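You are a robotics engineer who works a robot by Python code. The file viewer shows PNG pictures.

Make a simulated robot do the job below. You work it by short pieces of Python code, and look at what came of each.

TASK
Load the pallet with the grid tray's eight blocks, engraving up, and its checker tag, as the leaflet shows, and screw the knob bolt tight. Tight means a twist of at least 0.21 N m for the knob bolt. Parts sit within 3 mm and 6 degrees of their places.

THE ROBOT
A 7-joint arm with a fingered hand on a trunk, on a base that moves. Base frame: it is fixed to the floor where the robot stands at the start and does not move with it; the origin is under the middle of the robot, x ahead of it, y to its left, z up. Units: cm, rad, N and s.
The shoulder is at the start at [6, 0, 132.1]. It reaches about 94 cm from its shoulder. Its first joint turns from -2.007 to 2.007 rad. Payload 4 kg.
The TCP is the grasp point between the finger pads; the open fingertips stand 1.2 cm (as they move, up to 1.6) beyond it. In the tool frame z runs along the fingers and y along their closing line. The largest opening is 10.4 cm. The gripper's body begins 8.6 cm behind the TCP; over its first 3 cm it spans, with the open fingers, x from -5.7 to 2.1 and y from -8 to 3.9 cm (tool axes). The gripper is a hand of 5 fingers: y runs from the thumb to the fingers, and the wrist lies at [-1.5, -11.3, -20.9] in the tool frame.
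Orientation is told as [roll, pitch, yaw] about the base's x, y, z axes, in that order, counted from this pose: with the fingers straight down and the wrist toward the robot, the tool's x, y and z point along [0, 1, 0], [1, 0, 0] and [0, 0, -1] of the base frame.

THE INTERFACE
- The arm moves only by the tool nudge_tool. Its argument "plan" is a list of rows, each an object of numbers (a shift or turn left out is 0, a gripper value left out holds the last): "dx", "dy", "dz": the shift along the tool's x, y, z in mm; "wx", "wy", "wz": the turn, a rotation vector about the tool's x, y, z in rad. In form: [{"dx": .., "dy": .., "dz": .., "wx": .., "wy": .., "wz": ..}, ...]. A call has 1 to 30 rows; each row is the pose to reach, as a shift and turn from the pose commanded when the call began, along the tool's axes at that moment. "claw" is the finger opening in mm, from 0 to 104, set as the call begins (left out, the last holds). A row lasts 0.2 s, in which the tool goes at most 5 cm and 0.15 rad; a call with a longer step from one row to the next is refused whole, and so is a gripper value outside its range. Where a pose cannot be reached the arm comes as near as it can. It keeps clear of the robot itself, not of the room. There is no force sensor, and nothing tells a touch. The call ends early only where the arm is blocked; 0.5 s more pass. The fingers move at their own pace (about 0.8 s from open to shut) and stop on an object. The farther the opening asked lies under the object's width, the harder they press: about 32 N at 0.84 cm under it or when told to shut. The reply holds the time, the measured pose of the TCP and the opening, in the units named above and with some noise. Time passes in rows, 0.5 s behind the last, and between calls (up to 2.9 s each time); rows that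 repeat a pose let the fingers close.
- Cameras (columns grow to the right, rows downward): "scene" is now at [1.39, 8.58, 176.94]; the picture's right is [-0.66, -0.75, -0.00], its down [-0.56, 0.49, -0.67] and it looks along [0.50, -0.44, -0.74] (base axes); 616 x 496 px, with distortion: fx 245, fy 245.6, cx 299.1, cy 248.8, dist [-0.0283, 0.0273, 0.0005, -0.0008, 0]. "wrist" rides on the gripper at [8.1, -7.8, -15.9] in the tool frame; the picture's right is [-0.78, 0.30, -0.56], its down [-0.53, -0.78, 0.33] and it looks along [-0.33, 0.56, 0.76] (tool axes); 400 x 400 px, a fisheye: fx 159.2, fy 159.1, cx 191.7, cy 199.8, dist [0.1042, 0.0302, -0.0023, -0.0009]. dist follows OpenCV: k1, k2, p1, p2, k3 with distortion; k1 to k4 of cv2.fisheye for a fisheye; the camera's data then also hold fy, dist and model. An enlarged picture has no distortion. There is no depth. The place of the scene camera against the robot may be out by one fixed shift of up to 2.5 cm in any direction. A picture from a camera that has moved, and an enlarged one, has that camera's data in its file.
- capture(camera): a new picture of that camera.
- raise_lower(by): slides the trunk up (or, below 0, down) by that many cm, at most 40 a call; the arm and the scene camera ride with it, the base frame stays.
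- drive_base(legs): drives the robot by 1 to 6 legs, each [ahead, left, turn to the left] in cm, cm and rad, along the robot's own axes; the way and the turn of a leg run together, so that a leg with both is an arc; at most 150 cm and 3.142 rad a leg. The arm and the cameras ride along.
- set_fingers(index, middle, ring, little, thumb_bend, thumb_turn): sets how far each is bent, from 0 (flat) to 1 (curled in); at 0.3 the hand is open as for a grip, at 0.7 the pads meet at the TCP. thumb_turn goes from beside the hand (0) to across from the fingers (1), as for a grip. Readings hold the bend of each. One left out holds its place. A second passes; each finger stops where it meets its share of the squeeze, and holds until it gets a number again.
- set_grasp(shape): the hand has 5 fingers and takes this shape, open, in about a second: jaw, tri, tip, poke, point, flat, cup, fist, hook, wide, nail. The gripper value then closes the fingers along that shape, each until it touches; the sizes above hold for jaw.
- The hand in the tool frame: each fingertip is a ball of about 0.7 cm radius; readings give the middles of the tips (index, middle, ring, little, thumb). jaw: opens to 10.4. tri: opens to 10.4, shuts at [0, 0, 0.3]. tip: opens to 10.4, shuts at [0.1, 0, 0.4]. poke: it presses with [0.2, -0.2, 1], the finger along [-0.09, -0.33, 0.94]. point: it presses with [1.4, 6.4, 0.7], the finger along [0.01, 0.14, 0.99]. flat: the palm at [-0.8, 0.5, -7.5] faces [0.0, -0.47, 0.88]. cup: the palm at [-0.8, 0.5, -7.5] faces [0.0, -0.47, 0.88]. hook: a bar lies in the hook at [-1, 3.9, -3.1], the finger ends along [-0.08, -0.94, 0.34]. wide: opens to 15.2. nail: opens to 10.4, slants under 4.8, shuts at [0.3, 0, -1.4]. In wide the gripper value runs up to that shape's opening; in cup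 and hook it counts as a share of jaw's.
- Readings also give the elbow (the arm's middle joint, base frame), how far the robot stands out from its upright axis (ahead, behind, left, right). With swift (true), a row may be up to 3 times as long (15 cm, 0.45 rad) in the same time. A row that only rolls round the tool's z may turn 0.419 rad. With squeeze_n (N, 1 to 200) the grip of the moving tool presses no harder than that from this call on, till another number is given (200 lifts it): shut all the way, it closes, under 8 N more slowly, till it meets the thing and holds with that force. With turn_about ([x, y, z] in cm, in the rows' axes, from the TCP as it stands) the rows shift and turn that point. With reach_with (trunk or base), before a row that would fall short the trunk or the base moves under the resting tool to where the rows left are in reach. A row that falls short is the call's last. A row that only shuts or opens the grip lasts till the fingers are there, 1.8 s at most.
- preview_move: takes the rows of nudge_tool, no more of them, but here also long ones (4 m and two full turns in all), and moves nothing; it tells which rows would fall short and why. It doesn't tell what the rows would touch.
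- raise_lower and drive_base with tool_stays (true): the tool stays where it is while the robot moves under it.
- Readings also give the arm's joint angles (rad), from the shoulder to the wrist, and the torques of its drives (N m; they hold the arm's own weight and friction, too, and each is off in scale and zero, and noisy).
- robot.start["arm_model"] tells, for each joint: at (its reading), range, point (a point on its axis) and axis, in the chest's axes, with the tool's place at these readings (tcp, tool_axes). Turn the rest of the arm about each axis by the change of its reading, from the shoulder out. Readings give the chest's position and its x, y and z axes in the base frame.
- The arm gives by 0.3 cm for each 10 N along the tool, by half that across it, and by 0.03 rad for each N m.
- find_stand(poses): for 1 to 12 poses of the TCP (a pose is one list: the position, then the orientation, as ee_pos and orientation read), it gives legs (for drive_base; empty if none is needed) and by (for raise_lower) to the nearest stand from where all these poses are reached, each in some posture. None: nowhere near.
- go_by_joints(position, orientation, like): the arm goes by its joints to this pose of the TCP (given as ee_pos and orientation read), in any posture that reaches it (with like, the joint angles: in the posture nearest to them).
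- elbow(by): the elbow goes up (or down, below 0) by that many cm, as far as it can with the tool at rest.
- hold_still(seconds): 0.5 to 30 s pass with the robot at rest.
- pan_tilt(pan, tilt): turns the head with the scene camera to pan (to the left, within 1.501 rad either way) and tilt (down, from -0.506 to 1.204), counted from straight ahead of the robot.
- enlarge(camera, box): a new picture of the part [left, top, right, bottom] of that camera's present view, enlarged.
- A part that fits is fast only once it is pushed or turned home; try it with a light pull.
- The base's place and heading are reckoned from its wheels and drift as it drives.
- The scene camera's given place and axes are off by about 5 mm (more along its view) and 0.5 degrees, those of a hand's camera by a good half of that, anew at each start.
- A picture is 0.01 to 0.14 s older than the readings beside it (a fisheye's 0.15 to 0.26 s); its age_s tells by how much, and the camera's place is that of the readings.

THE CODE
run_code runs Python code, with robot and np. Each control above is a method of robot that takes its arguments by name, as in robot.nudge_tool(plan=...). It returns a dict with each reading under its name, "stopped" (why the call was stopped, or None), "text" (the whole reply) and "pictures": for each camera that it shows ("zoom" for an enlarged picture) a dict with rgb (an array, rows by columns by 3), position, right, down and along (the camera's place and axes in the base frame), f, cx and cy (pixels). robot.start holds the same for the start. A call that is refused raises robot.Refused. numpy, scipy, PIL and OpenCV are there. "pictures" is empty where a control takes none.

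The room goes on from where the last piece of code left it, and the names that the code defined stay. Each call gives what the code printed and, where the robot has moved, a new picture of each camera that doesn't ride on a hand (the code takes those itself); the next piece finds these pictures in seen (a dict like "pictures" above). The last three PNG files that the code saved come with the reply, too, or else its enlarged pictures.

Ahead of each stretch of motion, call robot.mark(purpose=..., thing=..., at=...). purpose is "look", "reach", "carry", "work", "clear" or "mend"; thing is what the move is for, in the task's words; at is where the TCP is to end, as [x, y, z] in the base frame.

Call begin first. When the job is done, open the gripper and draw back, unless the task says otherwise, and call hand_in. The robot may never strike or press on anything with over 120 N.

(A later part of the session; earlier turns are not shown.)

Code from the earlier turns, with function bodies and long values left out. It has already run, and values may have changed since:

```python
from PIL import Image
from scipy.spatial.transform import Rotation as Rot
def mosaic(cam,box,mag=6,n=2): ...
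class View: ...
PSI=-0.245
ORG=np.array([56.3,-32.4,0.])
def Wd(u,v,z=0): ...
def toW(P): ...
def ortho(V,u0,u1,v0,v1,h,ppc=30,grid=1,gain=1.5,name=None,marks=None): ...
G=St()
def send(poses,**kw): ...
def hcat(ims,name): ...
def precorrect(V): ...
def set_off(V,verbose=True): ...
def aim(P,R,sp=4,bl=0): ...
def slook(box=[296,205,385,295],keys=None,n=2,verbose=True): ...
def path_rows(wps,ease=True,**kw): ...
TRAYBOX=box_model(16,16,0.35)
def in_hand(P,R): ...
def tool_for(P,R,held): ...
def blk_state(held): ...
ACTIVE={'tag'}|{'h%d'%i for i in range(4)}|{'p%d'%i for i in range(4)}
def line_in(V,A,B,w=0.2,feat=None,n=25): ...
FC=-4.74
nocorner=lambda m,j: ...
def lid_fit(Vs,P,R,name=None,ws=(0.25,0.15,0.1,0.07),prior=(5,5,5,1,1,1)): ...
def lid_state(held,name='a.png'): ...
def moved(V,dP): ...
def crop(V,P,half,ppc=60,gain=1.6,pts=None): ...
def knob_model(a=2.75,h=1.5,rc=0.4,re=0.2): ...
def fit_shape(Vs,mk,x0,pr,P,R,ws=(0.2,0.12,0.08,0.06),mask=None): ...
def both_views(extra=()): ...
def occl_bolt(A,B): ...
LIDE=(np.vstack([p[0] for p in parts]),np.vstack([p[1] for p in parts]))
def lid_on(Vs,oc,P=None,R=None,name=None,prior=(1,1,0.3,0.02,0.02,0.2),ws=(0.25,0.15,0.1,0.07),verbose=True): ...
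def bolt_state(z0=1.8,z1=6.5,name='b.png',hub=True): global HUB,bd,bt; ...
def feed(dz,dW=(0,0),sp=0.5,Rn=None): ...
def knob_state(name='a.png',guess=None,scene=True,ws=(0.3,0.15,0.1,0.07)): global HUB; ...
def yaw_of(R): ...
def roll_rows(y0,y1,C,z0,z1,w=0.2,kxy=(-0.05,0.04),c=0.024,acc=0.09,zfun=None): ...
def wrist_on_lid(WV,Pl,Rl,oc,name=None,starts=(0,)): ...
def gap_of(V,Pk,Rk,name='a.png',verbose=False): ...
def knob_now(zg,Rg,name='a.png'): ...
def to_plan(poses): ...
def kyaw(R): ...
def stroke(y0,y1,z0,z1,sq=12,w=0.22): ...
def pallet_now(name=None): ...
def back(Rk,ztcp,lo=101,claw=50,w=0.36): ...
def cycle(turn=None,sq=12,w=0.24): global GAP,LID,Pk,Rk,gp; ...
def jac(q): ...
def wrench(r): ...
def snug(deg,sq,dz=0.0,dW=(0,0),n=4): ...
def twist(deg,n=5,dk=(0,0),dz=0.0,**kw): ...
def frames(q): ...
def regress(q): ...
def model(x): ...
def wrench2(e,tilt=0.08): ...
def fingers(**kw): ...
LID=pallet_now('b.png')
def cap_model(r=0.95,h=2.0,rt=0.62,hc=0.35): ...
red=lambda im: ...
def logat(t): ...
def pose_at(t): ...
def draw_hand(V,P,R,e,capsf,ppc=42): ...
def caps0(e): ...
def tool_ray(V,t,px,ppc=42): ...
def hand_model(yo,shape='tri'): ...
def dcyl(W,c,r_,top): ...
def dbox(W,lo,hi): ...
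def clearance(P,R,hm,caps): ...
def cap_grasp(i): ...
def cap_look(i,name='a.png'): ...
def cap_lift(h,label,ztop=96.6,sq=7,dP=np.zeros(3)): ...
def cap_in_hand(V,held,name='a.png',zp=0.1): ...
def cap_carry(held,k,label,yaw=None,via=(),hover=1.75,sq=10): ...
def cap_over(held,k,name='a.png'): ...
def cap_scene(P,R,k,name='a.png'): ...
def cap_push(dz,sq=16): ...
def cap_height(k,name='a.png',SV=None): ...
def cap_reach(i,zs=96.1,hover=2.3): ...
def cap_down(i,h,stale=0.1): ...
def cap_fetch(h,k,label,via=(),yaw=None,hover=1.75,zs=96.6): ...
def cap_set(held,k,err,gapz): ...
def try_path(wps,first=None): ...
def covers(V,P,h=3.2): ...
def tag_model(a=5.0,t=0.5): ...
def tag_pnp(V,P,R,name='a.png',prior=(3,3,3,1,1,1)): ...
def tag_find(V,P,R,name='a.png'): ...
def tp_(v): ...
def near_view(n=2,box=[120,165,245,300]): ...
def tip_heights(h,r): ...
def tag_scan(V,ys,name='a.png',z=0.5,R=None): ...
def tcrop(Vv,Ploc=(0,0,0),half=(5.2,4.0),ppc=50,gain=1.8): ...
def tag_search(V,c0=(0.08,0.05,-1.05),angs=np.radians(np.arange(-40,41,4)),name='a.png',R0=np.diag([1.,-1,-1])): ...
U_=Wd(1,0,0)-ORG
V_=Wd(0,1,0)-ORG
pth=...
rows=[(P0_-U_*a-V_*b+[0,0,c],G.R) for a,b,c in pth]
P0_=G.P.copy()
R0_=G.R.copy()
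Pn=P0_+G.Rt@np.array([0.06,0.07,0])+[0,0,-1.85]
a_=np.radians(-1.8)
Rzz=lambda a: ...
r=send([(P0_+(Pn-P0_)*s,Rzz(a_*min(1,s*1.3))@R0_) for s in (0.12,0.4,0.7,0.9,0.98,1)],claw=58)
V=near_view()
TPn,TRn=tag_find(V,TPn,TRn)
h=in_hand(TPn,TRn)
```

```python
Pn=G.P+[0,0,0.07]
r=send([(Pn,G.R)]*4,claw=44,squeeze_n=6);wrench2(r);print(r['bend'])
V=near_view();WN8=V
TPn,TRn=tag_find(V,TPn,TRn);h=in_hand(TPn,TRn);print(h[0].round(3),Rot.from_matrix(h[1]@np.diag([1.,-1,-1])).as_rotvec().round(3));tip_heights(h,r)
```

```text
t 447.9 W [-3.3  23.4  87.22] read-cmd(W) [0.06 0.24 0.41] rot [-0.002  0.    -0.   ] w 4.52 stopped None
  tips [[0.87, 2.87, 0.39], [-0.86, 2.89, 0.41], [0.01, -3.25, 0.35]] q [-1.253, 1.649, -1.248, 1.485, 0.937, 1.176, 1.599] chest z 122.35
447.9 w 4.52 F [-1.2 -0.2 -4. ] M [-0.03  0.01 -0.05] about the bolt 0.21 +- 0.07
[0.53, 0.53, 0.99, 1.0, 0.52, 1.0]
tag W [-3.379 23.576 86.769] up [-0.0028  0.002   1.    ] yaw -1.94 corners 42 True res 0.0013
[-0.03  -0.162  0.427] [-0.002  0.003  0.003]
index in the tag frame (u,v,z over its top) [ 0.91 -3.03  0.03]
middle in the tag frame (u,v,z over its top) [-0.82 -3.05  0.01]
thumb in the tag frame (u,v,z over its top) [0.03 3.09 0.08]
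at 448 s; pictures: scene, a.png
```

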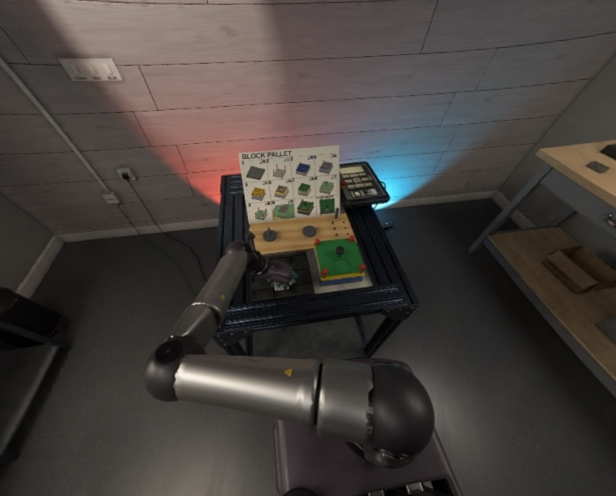

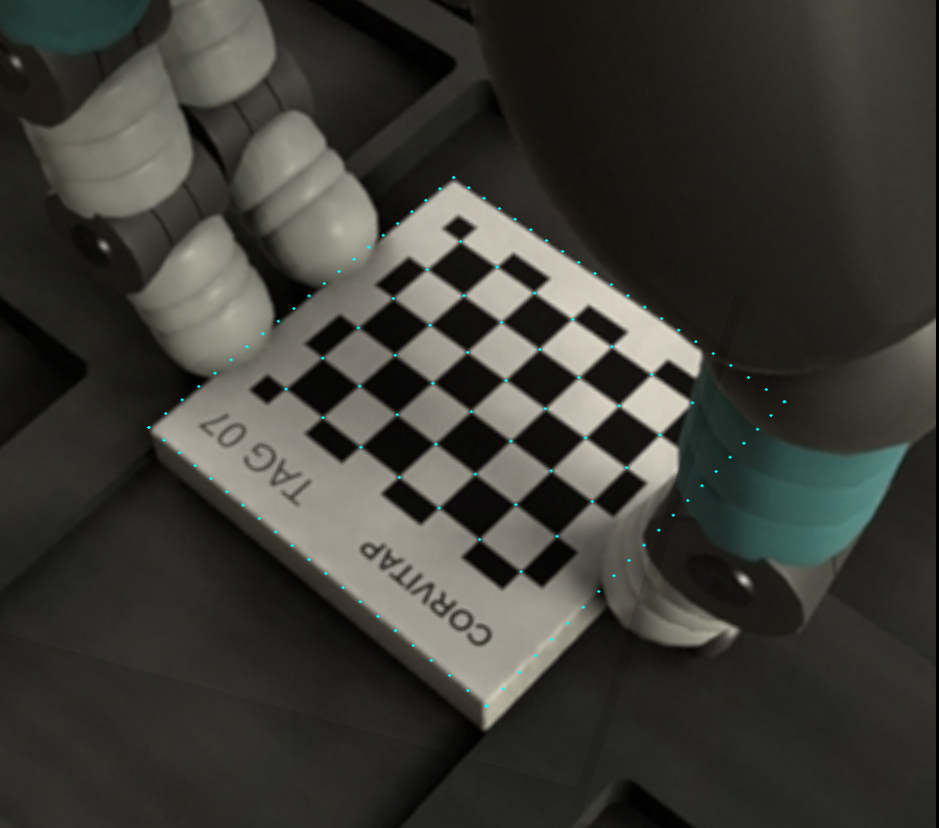

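```python
P0_=G.P.copy();Pn=P0_+[0,0,1.6]
robot.mark(purpose='carry',thing='checker tag',at=(Pn+[0,0,0.2]).round(1).tolist())
r=send([(P0_+[0,0,s],G.R) for s in (0.25,0.75,1.3,1.6)]);wrench2(r);print(r['bend'])
V=near_view();WN9=V
TPn,TRn=tag_search(V,c0=tuple(h[0]),angs=np.radians([-12,-8,-4,0,4,8,12]));h=in_hand(TPn,TRn);print(h[0].round(3),Rot.from_matrix(h[1]@np.diag([1.,-1,-1])).as_rotvec().round(3));tip_heights(h,r)
```

```text
t 449.3 W [-3.45 23.34 88.69] read-cmd(W) [-0.09  0.18  0.28] rot [-0.003  0.001  0.004] w 4.42 stopped None
  tips [[0.74, 2.92, 0.39], [-0.81, 2.89, 0.39], [0.02, -3.03, 0.27]] q [-1.264, 1.623, -1.26, 1.504, 0.918, 1.187, 1.587] chest z 122.35
449.3 w 4.42 F [-0.3  0.9  0.7] M [ 0.03  0.01 -0.01] about the bolt 0.05 +- 0.07
[0.53, 0.53, 0.96, 0.97, 0.52, 1.0]
[array([40.58,  0.21,  0.2 ,  0.4 ]), array([40.43,  0.21,  0.  ,  0.4 ]), array([39.5 , -0.21,  0.2 ,  0.4 ])]
tag W [-3.768 23.023 87.135] up [-0.1755  0.0151  0.9844] yaw -1.43 corners 35 False res 0.0224
tag W [-3.915 22.902 86.906] up [-0.0723  0.0091  0.9973] yaw -1.25 corners 36 False res 0.0099
[-0.46   0.401  1.927] [-0.003  0.076 -0.009]
index in the tag frame (u,v,z over its top) [ 1.29 -2.53  1.44]
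middle in the tag frame (u,v,z over its top) [-0.26 -2.49  1.55]
thumb in the tag frame (u,v,z over its top) [0.63 3.42 1.62]
at 449 s; pictures: scene, a.png
```

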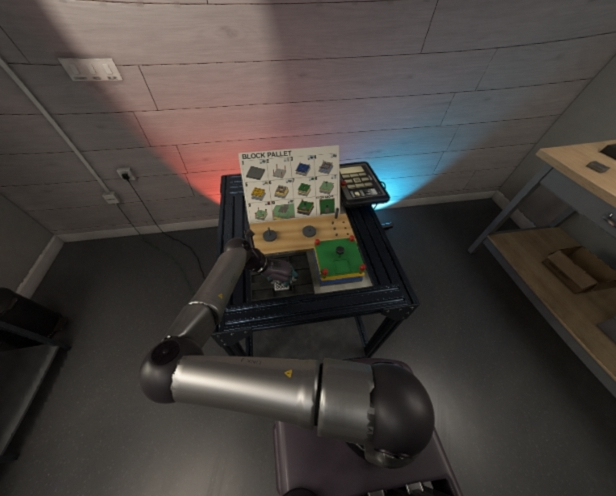

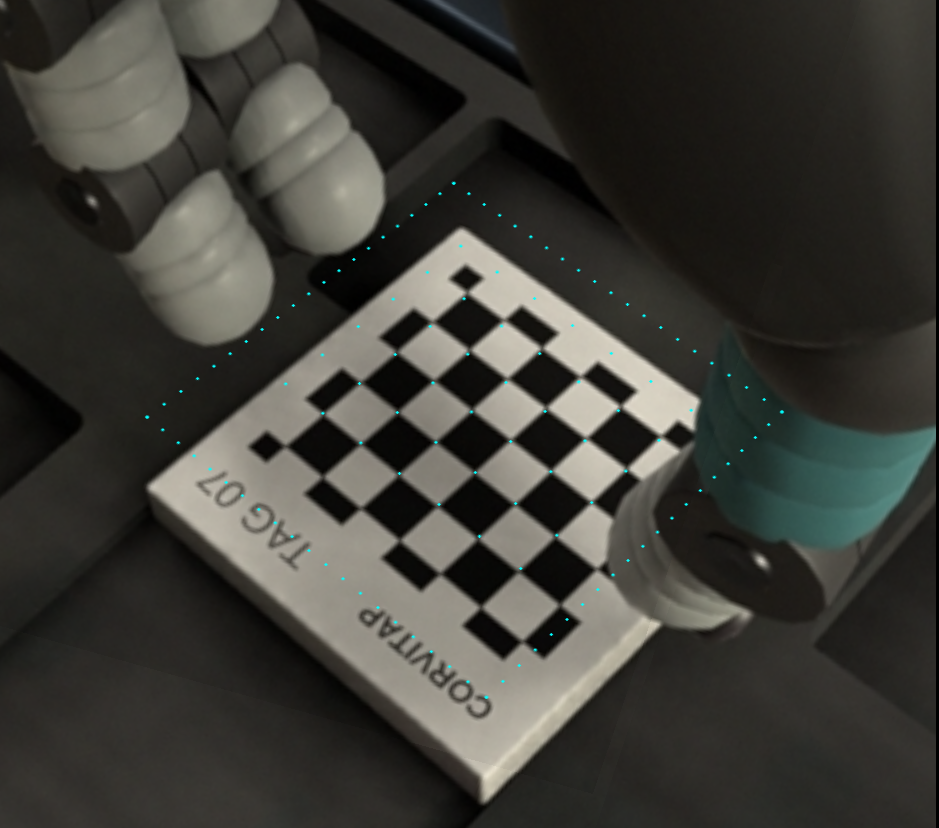

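```python
TPn,TRn=tag_search(V,c0=(0,-0.1,1.8),angs=np.radians([-4,0,4]));h=in_hand(TPn,TRn);print(h[0].round(3),Rot.from_matrix(h[1]@np.diag([1.,-1,-1])).as_rotvec().round(3));tip_heights(h,r)
last=None
for P_,R_,e in G.log:
    ft=np.array(e['fingertips']);d=(ft[0,1]+ft[1,1])/2-ft[4,1]
    if last is None or abs(e['width']-last)>0.25: print(e['time'],e['shape'],'w',e['width'],'d %.2f'%d,'W',toW(P_).round(1),e['bend'][:2],e['bend'][4])
    last=e['width']
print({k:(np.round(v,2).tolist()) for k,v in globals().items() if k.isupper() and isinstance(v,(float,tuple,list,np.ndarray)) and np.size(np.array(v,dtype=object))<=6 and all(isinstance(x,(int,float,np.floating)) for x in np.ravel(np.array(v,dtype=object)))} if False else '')
```

```text
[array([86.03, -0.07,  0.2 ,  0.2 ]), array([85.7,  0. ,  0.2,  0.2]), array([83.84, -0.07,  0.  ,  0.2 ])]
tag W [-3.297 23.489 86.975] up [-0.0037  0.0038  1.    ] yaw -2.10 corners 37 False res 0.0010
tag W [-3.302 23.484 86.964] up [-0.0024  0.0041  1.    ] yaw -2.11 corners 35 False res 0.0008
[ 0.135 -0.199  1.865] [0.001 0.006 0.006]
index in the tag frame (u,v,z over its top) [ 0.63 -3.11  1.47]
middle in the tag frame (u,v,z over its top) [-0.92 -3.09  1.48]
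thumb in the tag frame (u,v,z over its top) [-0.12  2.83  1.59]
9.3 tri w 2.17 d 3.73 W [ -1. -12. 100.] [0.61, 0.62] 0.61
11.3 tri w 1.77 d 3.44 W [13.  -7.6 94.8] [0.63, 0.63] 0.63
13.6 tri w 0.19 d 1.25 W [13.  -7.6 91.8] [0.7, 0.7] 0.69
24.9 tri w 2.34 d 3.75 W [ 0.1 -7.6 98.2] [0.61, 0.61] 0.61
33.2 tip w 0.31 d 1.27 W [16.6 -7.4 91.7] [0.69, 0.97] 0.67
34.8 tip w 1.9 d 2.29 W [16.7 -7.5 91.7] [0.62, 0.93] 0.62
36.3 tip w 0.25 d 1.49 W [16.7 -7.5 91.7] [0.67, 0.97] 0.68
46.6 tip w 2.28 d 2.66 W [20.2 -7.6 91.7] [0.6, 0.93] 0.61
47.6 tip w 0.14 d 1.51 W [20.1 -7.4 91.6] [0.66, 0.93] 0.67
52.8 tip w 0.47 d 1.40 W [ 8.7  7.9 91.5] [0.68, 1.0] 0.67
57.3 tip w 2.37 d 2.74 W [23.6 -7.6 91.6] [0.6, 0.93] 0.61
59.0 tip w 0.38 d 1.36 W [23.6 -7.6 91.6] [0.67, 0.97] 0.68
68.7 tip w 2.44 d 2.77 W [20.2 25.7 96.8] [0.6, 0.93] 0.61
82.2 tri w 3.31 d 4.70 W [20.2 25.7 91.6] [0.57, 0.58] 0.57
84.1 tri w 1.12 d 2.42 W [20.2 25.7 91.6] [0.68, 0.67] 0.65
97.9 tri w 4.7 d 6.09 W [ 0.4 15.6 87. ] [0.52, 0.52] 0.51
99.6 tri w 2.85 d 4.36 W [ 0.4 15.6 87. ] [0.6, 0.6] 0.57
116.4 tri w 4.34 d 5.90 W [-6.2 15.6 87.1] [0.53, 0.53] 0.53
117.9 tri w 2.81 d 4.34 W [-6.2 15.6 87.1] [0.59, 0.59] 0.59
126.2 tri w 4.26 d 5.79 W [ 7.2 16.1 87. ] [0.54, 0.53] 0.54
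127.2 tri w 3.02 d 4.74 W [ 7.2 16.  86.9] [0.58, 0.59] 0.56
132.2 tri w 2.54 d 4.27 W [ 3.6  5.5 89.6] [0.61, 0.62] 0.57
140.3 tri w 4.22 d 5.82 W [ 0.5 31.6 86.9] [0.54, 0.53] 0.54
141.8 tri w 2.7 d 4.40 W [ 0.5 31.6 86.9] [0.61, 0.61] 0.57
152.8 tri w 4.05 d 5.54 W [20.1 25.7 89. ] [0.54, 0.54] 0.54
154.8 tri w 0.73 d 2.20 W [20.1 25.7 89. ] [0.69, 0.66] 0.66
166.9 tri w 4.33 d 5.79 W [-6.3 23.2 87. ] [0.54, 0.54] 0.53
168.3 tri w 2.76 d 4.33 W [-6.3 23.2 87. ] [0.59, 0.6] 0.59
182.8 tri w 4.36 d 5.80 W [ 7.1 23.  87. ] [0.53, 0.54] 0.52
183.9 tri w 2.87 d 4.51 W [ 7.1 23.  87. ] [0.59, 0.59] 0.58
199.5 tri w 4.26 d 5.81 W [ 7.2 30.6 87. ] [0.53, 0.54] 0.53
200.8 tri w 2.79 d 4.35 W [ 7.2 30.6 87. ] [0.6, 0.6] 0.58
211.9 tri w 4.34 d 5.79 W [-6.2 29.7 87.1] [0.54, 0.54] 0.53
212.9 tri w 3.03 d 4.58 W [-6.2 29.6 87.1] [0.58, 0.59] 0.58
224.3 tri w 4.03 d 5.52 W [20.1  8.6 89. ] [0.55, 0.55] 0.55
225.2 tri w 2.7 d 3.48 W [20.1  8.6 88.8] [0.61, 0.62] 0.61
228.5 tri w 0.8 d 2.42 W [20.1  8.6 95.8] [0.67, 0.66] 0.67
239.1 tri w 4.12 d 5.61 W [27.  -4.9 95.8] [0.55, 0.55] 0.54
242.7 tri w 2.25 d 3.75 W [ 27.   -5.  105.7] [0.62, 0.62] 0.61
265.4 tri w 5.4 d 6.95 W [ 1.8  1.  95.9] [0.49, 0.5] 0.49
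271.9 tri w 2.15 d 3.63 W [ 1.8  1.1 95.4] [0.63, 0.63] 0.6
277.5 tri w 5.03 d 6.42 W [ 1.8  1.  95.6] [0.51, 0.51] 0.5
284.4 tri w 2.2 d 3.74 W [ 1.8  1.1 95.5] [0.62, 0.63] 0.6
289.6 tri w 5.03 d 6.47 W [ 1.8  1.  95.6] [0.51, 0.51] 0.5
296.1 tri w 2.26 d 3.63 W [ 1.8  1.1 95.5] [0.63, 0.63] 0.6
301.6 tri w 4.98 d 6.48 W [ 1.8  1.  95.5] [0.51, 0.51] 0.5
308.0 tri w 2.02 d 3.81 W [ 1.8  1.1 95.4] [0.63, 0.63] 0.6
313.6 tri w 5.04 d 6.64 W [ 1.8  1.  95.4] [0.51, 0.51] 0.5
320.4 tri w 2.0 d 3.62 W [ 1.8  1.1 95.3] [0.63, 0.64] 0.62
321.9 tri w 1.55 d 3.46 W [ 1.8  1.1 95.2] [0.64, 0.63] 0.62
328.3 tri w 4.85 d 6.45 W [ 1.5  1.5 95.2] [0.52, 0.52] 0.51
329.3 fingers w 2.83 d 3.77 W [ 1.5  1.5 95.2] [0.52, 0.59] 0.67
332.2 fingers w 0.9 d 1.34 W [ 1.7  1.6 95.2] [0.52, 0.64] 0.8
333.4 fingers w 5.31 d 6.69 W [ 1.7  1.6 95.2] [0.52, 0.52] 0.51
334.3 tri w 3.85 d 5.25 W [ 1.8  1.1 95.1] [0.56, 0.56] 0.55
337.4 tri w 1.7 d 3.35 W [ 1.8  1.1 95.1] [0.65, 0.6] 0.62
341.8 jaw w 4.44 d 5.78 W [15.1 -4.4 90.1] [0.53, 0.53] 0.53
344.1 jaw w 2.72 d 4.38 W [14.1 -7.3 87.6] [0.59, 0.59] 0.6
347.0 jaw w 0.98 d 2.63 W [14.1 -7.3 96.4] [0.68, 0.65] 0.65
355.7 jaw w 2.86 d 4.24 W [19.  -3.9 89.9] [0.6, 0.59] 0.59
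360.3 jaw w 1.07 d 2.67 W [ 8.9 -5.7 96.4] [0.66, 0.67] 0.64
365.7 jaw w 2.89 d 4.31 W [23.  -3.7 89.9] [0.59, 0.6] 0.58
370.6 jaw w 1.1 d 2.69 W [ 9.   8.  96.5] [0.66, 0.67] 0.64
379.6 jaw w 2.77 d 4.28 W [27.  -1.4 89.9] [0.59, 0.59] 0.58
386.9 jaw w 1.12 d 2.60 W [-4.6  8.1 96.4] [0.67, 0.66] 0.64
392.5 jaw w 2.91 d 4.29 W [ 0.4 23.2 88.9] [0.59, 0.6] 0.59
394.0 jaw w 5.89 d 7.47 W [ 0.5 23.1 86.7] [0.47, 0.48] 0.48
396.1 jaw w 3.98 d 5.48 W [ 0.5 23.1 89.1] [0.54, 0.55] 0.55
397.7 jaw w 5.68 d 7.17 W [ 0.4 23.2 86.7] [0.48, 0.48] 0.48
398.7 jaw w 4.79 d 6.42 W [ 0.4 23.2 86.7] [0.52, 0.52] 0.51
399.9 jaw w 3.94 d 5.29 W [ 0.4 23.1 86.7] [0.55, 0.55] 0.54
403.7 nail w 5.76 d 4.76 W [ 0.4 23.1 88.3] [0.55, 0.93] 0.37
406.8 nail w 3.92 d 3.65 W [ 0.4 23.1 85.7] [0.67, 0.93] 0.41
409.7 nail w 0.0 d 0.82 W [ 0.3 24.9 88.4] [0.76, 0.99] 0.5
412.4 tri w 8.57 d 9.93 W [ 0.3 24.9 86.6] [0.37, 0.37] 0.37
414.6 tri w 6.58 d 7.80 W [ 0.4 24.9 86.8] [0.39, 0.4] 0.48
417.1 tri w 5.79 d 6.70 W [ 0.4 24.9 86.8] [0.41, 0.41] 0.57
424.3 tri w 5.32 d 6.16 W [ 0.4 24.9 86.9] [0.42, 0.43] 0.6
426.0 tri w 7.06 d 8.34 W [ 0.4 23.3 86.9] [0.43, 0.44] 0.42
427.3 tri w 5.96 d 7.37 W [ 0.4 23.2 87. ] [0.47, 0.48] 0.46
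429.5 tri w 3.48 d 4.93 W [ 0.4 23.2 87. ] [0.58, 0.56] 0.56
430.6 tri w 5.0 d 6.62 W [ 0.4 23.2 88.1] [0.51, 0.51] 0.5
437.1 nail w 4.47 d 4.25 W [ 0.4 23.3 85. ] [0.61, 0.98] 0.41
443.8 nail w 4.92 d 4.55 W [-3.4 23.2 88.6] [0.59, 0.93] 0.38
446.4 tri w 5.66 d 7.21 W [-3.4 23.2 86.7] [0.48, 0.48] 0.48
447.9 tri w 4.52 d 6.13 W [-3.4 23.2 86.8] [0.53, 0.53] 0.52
at 449 s; pictures: a.png
```

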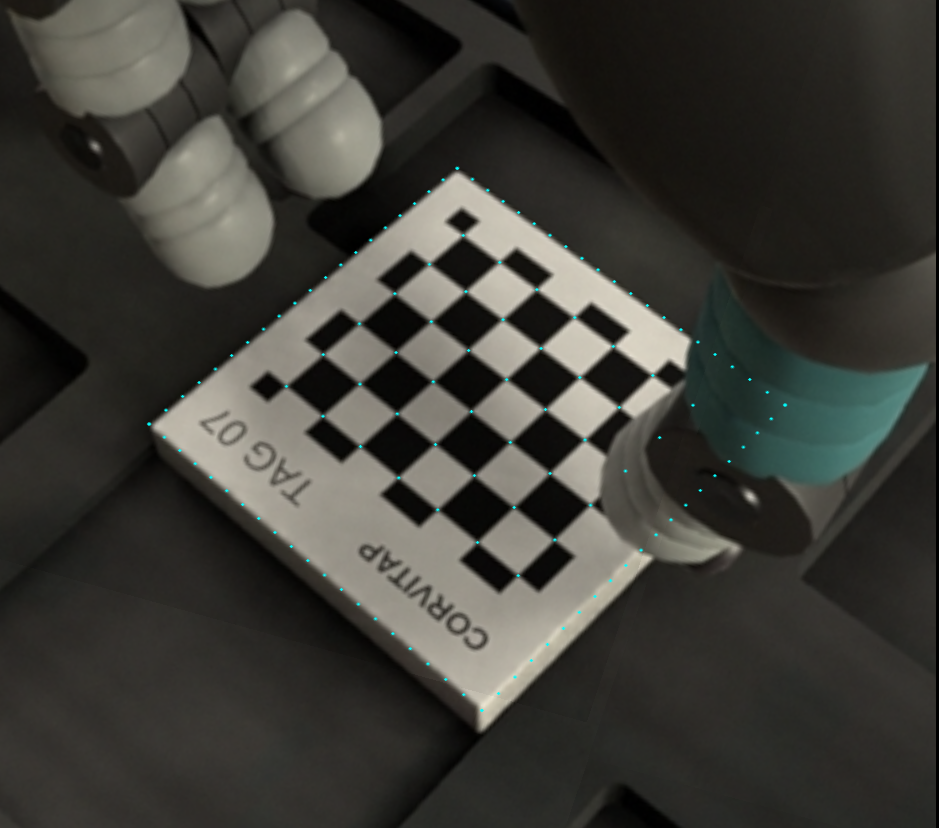

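```python
V=View('wrist',mosaic('wrist',[110,140,250,300],4.5,3));precorrect(V);set_off(V,False);WN10=V
TPn,TRn=tag_pnp(V,TPn,TRn,None);h=in_hand(TPn,TRn);print(h[0].round(3))
tw=toW(TPn);zt=tw[2]-0.5
im=ortho(V,-11,1,15,29,zt,ppc=65,gain=3.0);Image.fromarray(im).save('a.png')
SV=slook(box=[255,225,385,300],verbose=True)
im=ortho(SV,-11,3,13,31,86.08,ppc=50,gain=2.5);Image.fromarray(im).save('b.png')
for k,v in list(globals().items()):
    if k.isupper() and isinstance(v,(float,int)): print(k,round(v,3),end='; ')
```

```text
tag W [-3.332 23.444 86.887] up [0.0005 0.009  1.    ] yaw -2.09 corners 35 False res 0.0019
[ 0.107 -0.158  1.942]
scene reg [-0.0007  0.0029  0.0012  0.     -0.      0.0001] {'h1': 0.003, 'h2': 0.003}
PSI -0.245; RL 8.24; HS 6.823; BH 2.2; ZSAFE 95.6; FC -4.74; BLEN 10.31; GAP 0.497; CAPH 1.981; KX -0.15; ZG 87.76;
at 449 s; pictures: a.png, b.png
```

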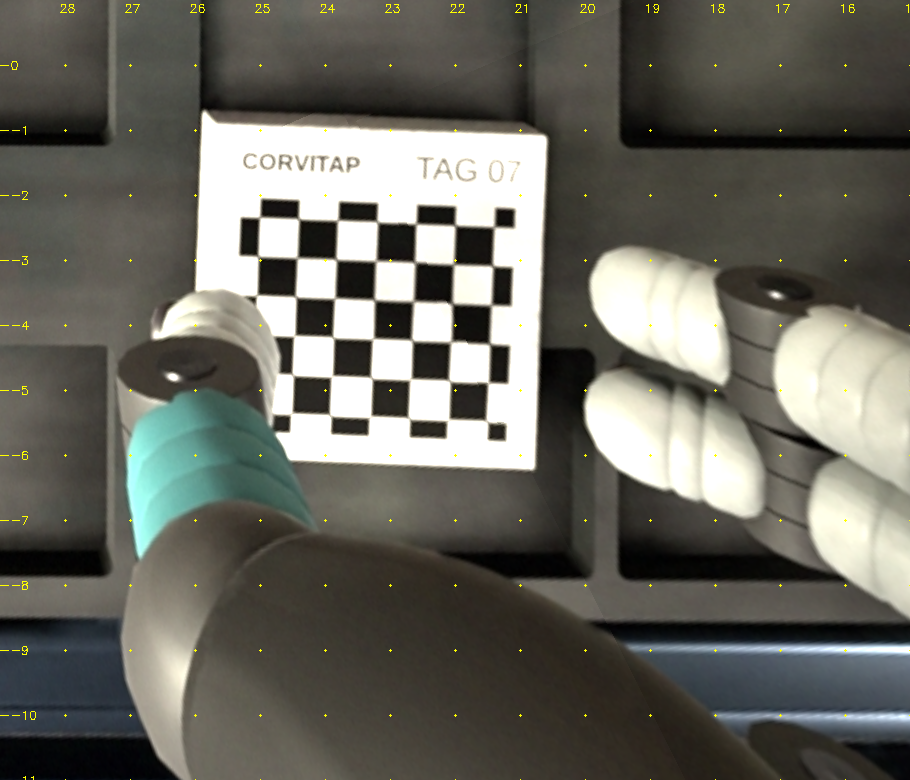

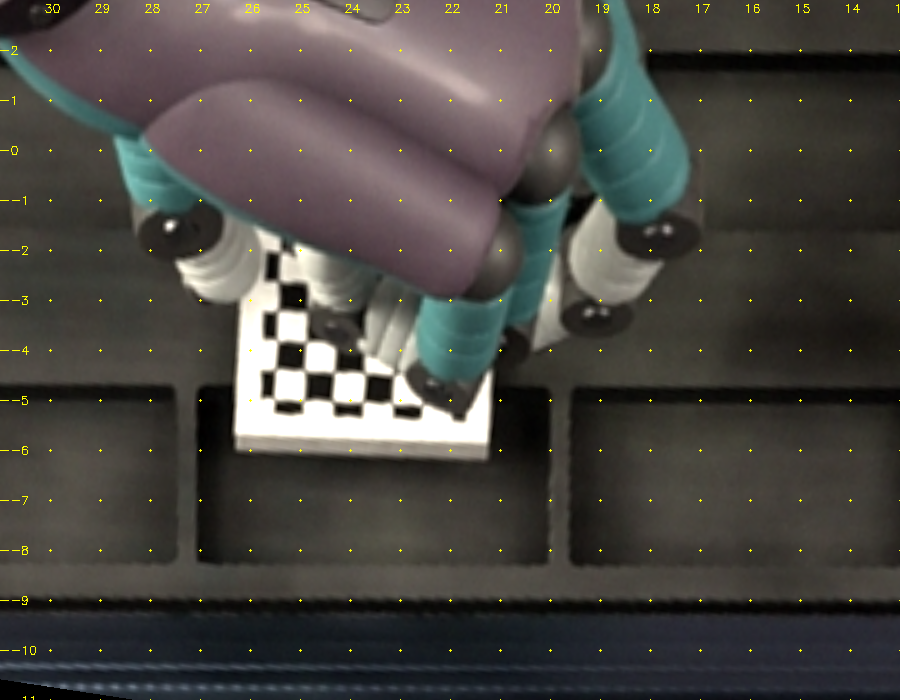

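```python
P0_=G.P.copy();Pn=P0_+G.Rt@np.array([0.08,-0.12,0]);Pn[2]=86.92
robot.mark(purpose='mend',thing='checker tag',at=(Pn+[0,0,0.3]).round(1).tolist())
r=send([(P0_+(Pn-P0_)*s,G.R) for s in (0.1,0.4,0.75,0.95,1)],claw=55,squeeze_n=200);wrench2(r)
V=near_view();TPn,TRn=tag_find(V,TPn,TRn,None);h=in_hand(TPn,TRn);print(h[0].round(3));tip_heights(h,r)
ok_=abs(h[0][2]-0.5)<0.12 and abs(h[0][1])<0.3
if ok_:
    P0_=G.P.copy();R0_=G.R.copy();Pn=P0_-U_*2.85-V_*3.85
    ss=[0,0,0,0.03,0.12,0.26,0.42,0.58,0.74,0.88,0.97,1]
    rows=[(P0_+(Pn-P0_)*s,Rzz(np.radians(0.8)*s)@R0_) for s in ss]
    print(robot.preview_move(plan=to_plan(rows))['text'][:30])
    robot.mark(purpose='mend',thing='checker tag',at=(Pn+[0,0,0.3]).round(1).tolist())
    r=send(rows,claw=45,squeeze_n=5);wrench2(r)
    V=near_view();WN11=V;TPn,TRn=tag_search(V,c0=(0,0,0.4),angs=np.radians([-4,0,4]));h=in_hand(TPn,TRn);print(h[0].round(3),Rot.from_matrix(h[1]@np.diag([1.,-1,-1])).as_rotvec().round(3));tip_heights(h,r)
```

```text
t 450.7 W [-3.31 23.49 87.17] read-cmd(W) [-0.03  0.21  0.25] rot [-0.003  0.001  0.002] w 5.37 stopped None
  tips [[0.84, 3.38, 0.45], [-0.89, 3.41, 0.39], [-0.05, -3.48, 0.24]] q [-1.255, 1.677, -1.255, 1.47, 0.96, 1.185, 1.604] chest z 122.93
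450.7 w 5.37 F [-0.1  1.1 -0.6] M [-0.01  0.01 -0.04] about the bolt -0.01 +- 0.07
tag W [-3.407 23.588 86.686] up [-0.0026  0.0027  1.    ] yaw -2.04 corners 42 True res 0.0013
[-0.065 -0.117  0.543]
index in the tag frame (u,v,z over its top) [ 0.92 -3.49  0.09]
middle in the tag frame (u,v,z over its top) [-0.81 -3.53  0.16]
thumb in the tag frame (u,v,z over its top) [0.   3.36 0.3 ]
every row is in reach
fingerti
t 454.2 W [-6.2  19.57 87.22] read-cmd(W) [-0.08  0.14  0.3 ] rot [-0.001  0.004 -0.003] w 4.62 stopped None
  tips [[0.93, 3.01, 0.35], [-0.88, 2.96, 0.47], [0.03, -3.09, 0.29]] q [-1.292, 1.651, -1.211, 1.642, 0.99, 1.075, 1.499] chest z 122.93
454.2 w 4.62 F [-0.7 -0.1 -3.2] M [-0.01  0.01 -0.07] about the bolt 0.08 +- 0.07
[array([74.78, -0.07, -0.2 ,  0.4 ]), array([74.06,  0.  , -0.2 ,  0.4 ]), array([74.02,  0.  ,  0.  ,  0.2 ])]
tag W [-6.245 19.849 86.661] up [-0.0023  0.0018  1.    ] yaw -0.85 corners 42 True res 0.0015
tag W [-6.246 19.849 86.659] up [-0.0022  0.0019  1.    ] yaw -0.85 corners 42 True res 0.0015
[-0.052 -0.087  0.439] [-0.001  0.005 -0.006]
index in the tag frame (u,v,z over its top) [ 0.96 -3.1   0.08]
middle in the tag frame (u,v,z over its top) [-0.85 -3.04 -0.03]
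thumb in the tag frame (u,v,z over its top) [0.1  3.   0.15]
at 454 s; pictures: scene, a.png
```

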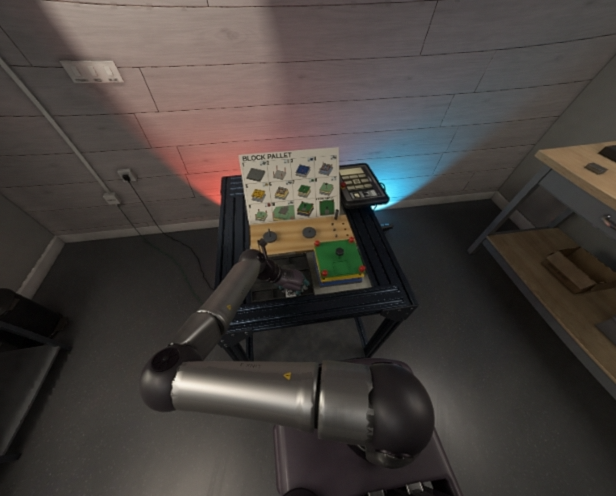

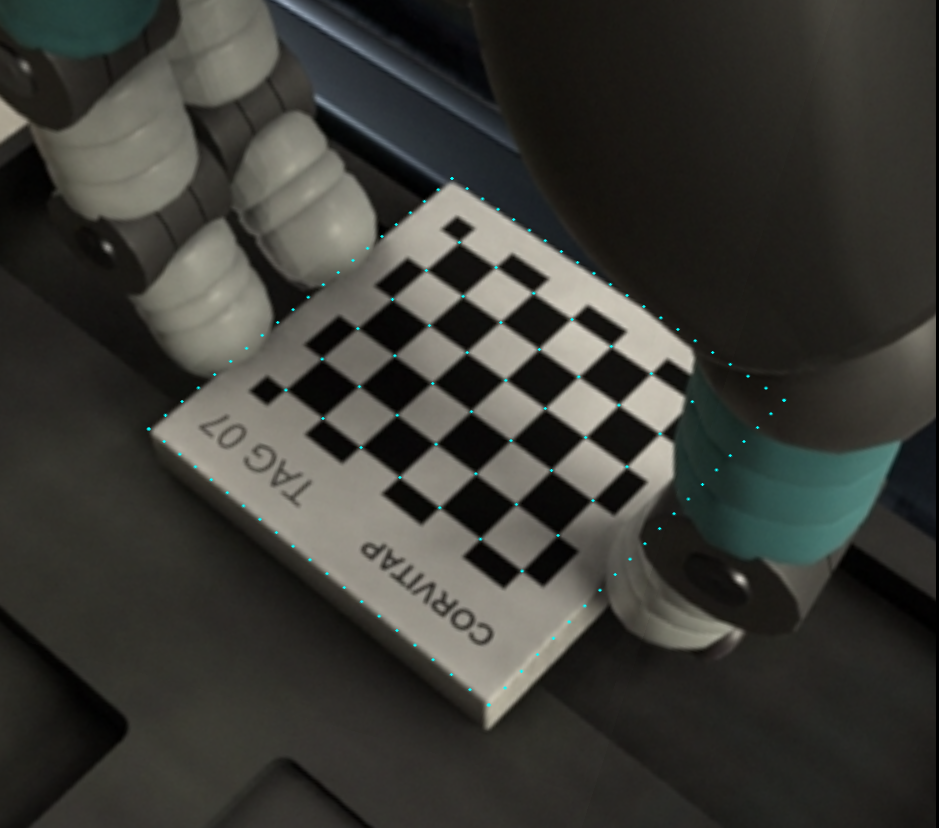

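```python
P0_=G.P.copy();Pn=P0_+G.Rt@np.array([-0.03,-0.05,0])+[0,0,-0.36]
robot.mark(purpose='reach',thing='checker tag',at=(Pn+[0,0,0.25]).round(1).tolist())
r=send([(P0_+(Pn-P0_)*s,G.R) for s in (0,0.6,1)],claw=54,squeeze_n=200);wrench2(r)
V=near_view();WN12=V;TPn,TRn=tag_find(V,TPn,TRn);h=in_hand(TPn,TRn);print(h[0].round(3),Rot.from_matrix(h[1]@np.diag([1.,-1,-1])).as_rotvec().round(3));tip_heights(h,r)
```

```text
t 455.6 W [-6.21 19.66 86.72] read-cmd(W) [-0.06  0.18  0.16] rot [-0.003  0.004 -0.003] w 5.41 stopped None
  tips [[0.93, 3.4, 0.34], [-0.95, 3.37, 0.38], [-0.08, -3.51, 0.28]] q [-1.29, 1.658, -1.204, 1.635, 0.991, 1.072, 1.506] chest z 122.93
455.6 w 5.41 F [ 0.2  0.3 -0.4] M [ 0.01  0.02 -0.04] about the bolt -0.09 +- 0.07
tag W [-6.093 19.697 86.69 ] up [-0.0026  0.0028  1.    ] yaw -0.72 corners 42 True res 0.0013
[-0.032 -0.021  0.076] [ 0.001  0.006 -0.01 ]
index in the tag frame (u,v,z over its top) [ 0.93 -3.43 -0.27]
middle in the tag frame (u,v,z over its top) [-0.95 -3.38 -0.29]
thumb in the tag frame (u,v,z over its top) [-0.02  3.49 -0.21]
at 456 s; pictures: scene, a.png
```

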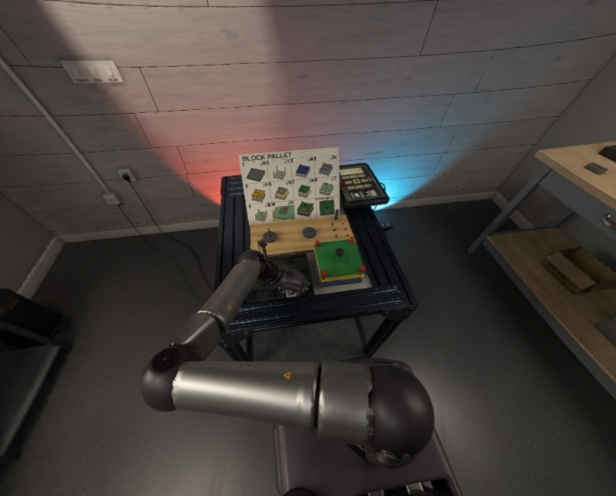

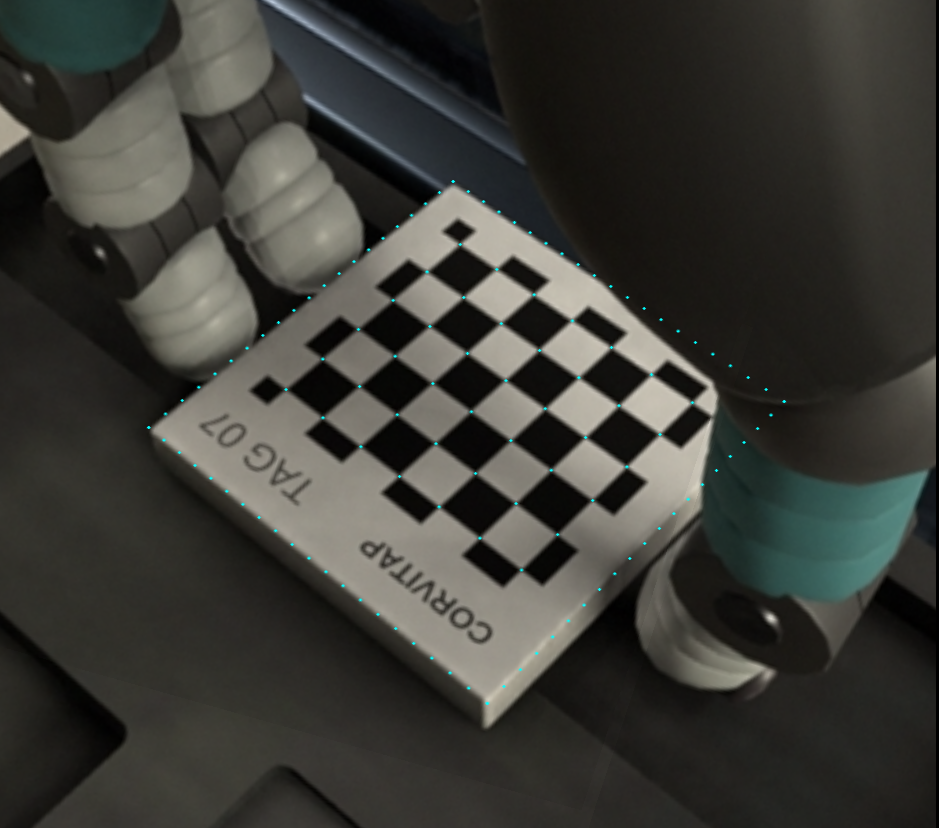

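```python
r=send([(G.P,G.R)]*3,claw=40,squeeze_n=8);wrench2(r);print(r['bend'])
V=near_view();WN13=V;TPn,TRn=tag_find(V,TPn,TRn);h=in_hand(TPn,TRn);print(h[0].round(3),Rot.from_matrix(h[1]@np.diag([1.,-1,-1])).as_rotvec().round(3));tip_heights(h,r)
```

```text
t 457.1 W [-6.21 19.67 86.72] read-cmd(W) [-0.05  0.19  0.16] rot [-0.003  0.004 -0.003] w 4.54 stopped None
  tips [[0.76, 2.98, 0.4], [-0.88, 3.01, 0.45], [-0.01, -3.13, 0.37]] q [-1.29, 1.66, -1.204, 1.635, 0.991, 1.072, 1.506] chest z 122.93
457.1 w 4.54 F [ 0.1  0.6 -0.1] M [-0.    0.01 -0.02] about the bolt -0.06 +- 0.07
[0.53, 0.53, 1.0, 1.0, 0.52, 1.0]
tag W [-6.152 19.784 86.837] up [-0.0174  0.0002  0.9998] yaw -1.15 corners 42 True res 0.0013
[-0.104 -0.094 -0.071] [ 0.004  0.021 -0.002]
index in the tag frame (u,v,z over its top) [ 0.85 -3.08 -0.48]
middle in the tag frame (u,v,z over its top) [-0.79 -3.1  -0.49]
thumb in the tag frame (u,v,z over its top) [ 0.09  3.03 -0.46]
at 457 s; pictures: scene, a.png
```

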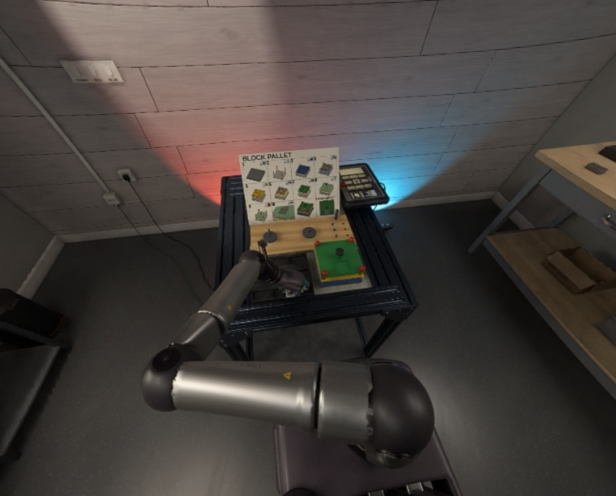

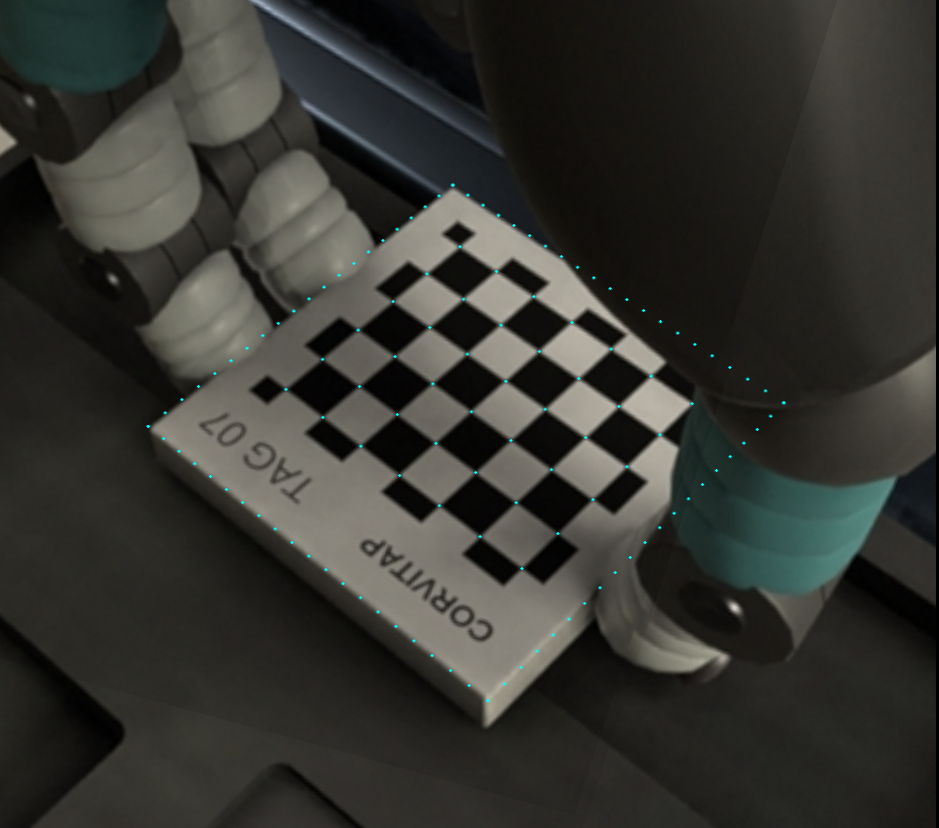

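```python
V=near_view();TPn,TRn=tag_find(V,TPn,TRn);h=in_hand(TPn,TRn);print(h[0].round(3),Rot.from_matrix(h[1]@np.diag([1.,-1,-1])).as_rotvec().round(3));tip_heights(h,r)
print(toW(LID[0]),kyaw(LID[1]),LIDE[0].shape if isinstance(LIDE,tuple) else type(LIDE), TRAYBOX if np.size(TRAYBOX)<40 else '')
```

```text
tag W [-6.153 19.783 86.836] up [-0.0175  0.001   0.9998] yaw -1.11 corners 33 False res 0.0009
[-0.105 -0.093 -0.07 ] [ 0.003  0.021 -0.003]
index in the tag frame (u,v,z over its top) [ 0.85 -3.08 -0.48]
middle in the tag frame (u,v,z over its top) [-0.79 -3.1  -0.49]
thumb in the tag frame (u,v,z over its top) [ 0.09  3.04 -0.45]
[ 1.57615374  1.23033371 92.06006083] -1.2047390402225062 (260, 3) [[-8.   -8.    0.  ]
 [-8.   -8.   -0.35]
 [-8.    8.    0.  ]
 [-8.    8.   -0.35]
 [ 8.   -8.    0.  ]
 [ 8.   -8.   -0.35]
 [ 8.    8.    0.  ]
 [ 8.    8.   -0.35]]
at 457 s; pictures: a.png
```

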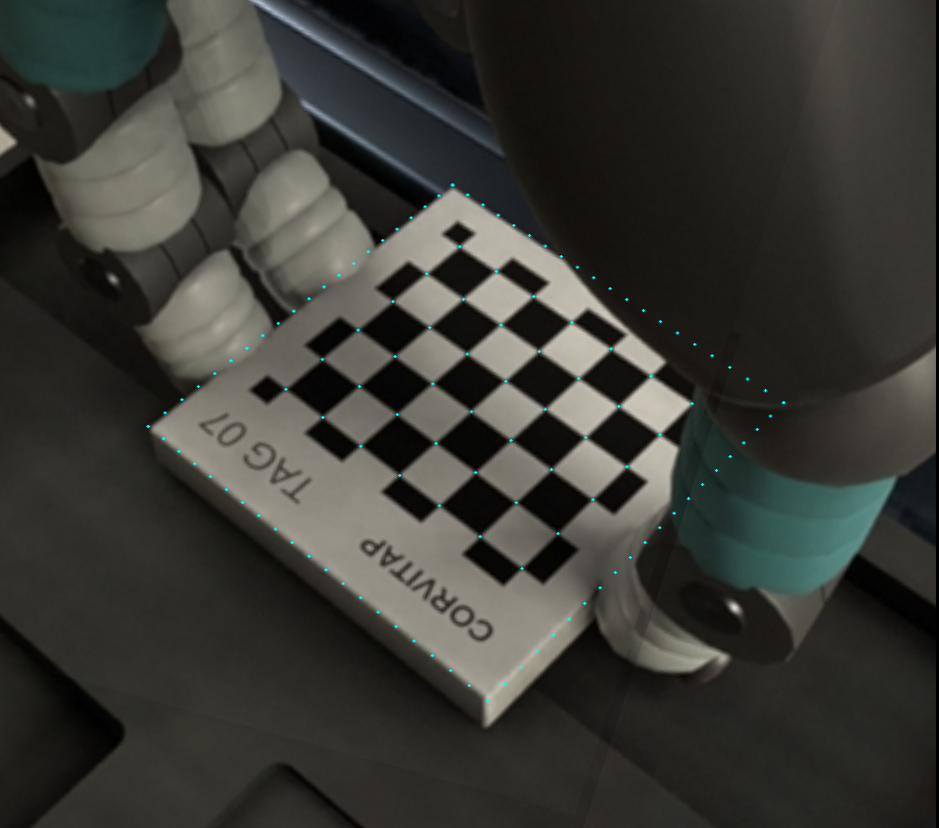

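```python
ACTIVE.discard('tag') if isinstance(ACTIVE,set) else (ACTIVE.remove('tag') if 'tag' in ACTIVE else None)
LID=pallet_now('b.png')
FRC=LID[0]+LID[1]@np.array([FC,0,0]);print('frame centre',toW(FRC).round(3))
# level tag at the lid's yaw
Rtag=Rzz(np.radians(kyaw(LID[1]))+PSI)
print(kyaw(Rtag),kyaw(TRn))
Pt_,Rt_=tool_for(np.r_[FRC[:2],94.45],Rtag,h);print(toW(Pt_))
P0_=G.P.copy();w0=toW(P0_);Pe,Re,_,_=aim(Pt_,Rt_);we=toW(Pe)
Rm=lambda s:Rot.from_rotvec(Rot.from_matrix(Re@G.R.T).as_rotvec()*s).as_matrix()@G.R
wps=[(Wd(w0[0],w0[1],w0[2]+1.2),G.R,0.8,0.5),(Wd(w0[0]+0.4,w0[1]-1.5,96.2),Rm(0.3),2.6,3.5),(Wd(we[0]-0.1,we[1]+0.2,96.2),Rm(1),2.8,1.5),(Pe,Re,1.0,0)]
rows=path_rows(wps);print(len(rows));print(np.array([toW(p) for p,_ in rows]).round(1));print(robot.preview_move(plan=to_plan(rows))['text'][:300])
```

```text
fit W [ 1.577  1.226 92.06 ] up [-0.0065  0.0104  0.9999] yaw -0.89 med res [0.011] inl [0.96] n [514]
frame centre [-3.163  1.3   92.029]
-0.8895525877967829 -1.1089929740215105
[-3.06079181  1.20446695 94.37774826]
14
[[-6.2 19.5 87.4]
 [-6.1 19.2 89.1]
 [-6.  18.8 91.7]
 [-5.8 18.1 94.2]
 [-5.5 16.2 95.9]
 [-5.1 13.5 96.2]
 [-4.7 10.7 96.2]
 [-4.3  8.  96.2]
 [-3.9  5.2 96.2]
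 [-3.4  2.4 96.2]
 [-3.2  1.1 95.1]
 [-3.2  1.  94.3]
 [-3.2  1.  94.2]
 [-3.2  1.  94.2]]
every row is in reach
fingertips at the last pose, as now bent (base frame): [[53.4, -33.6, 93.9], [51.8, -33.2, 94.0], [51.3, -29.3, 100.7], [50.3, -28.8, 101.2], [54.2, -27.5, 94.1]]
at 457 s; pictures: scene, b.png
```

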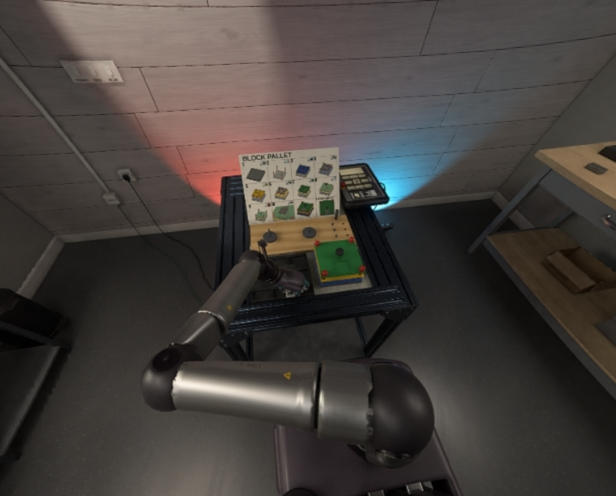

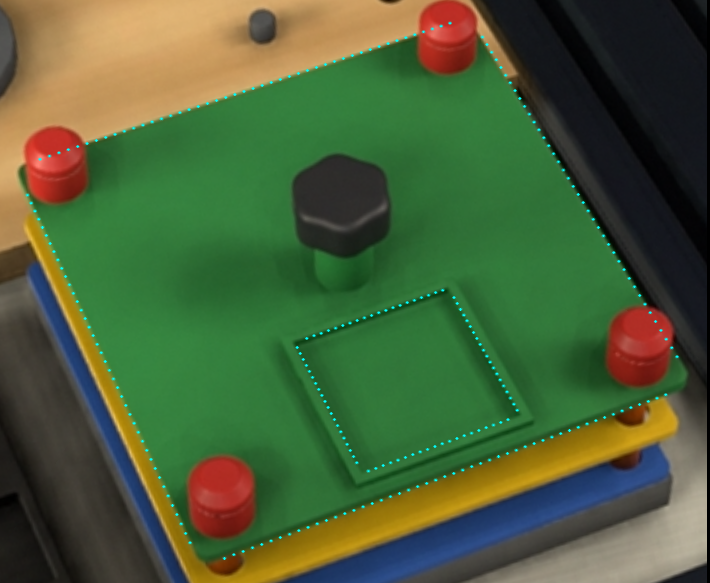

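```python
robot.mark(purpose='carry',thing='checker tag',at=Pt_.round(1).tolist())
rows=[(G.P+[0,0,0.2],G.R)]+rows
r=send(rows);wrench2(r)
V=View('wrist',mosaic('wrist',[100,140,260,310],4.5,2));precorrect(V);set_off(V,False);WN14=V
TPn,TRn=tag_find(V,G.Pt+G.Rt@h[0],G.Rt@h[1],'a.png');h=in_hand(TPn,TRn);print(h[0].round(3),Rot.from_matrix(h[1]@np.diag([1.,-1,-1])).as_rotvec().round(3))
hcat([crop(V,TPn-[0,0,1.5],(9,8),ppc=50,gain=1.8)],'b.png')
```

```text
t 460.4 W [-3.25  1.15 94.35] read-cmd(W) [-0.08  0.15  0.18] rot [-0.002  0.004 -0.003] w 4.52 stopped None
  tips [[0.92, 2.88, 0.41], [-0.88, 3.01, 0.45], [-0.07, -3.12, 0.3]] q [-0.922, 1.499, -1.29, 1.782, 0.986, 0.869, 1.018] chest z 122.94
460.4 w 4.52 F [ 0.3 -0.2 -0.9] M [-0.    0.02 -0.01] about the bolt -0.00 +- 0.07
tag W [-3.478  1.173 94.441] up [-0.0172 -0.0044  0.9998] yaw -0.13 corners 42 True res 0.0020
[-0.146 -0.055 -0.009] [ 0.002  0.037 -0.017]
at 460 s; pictures: scene, a.png, b.png
```

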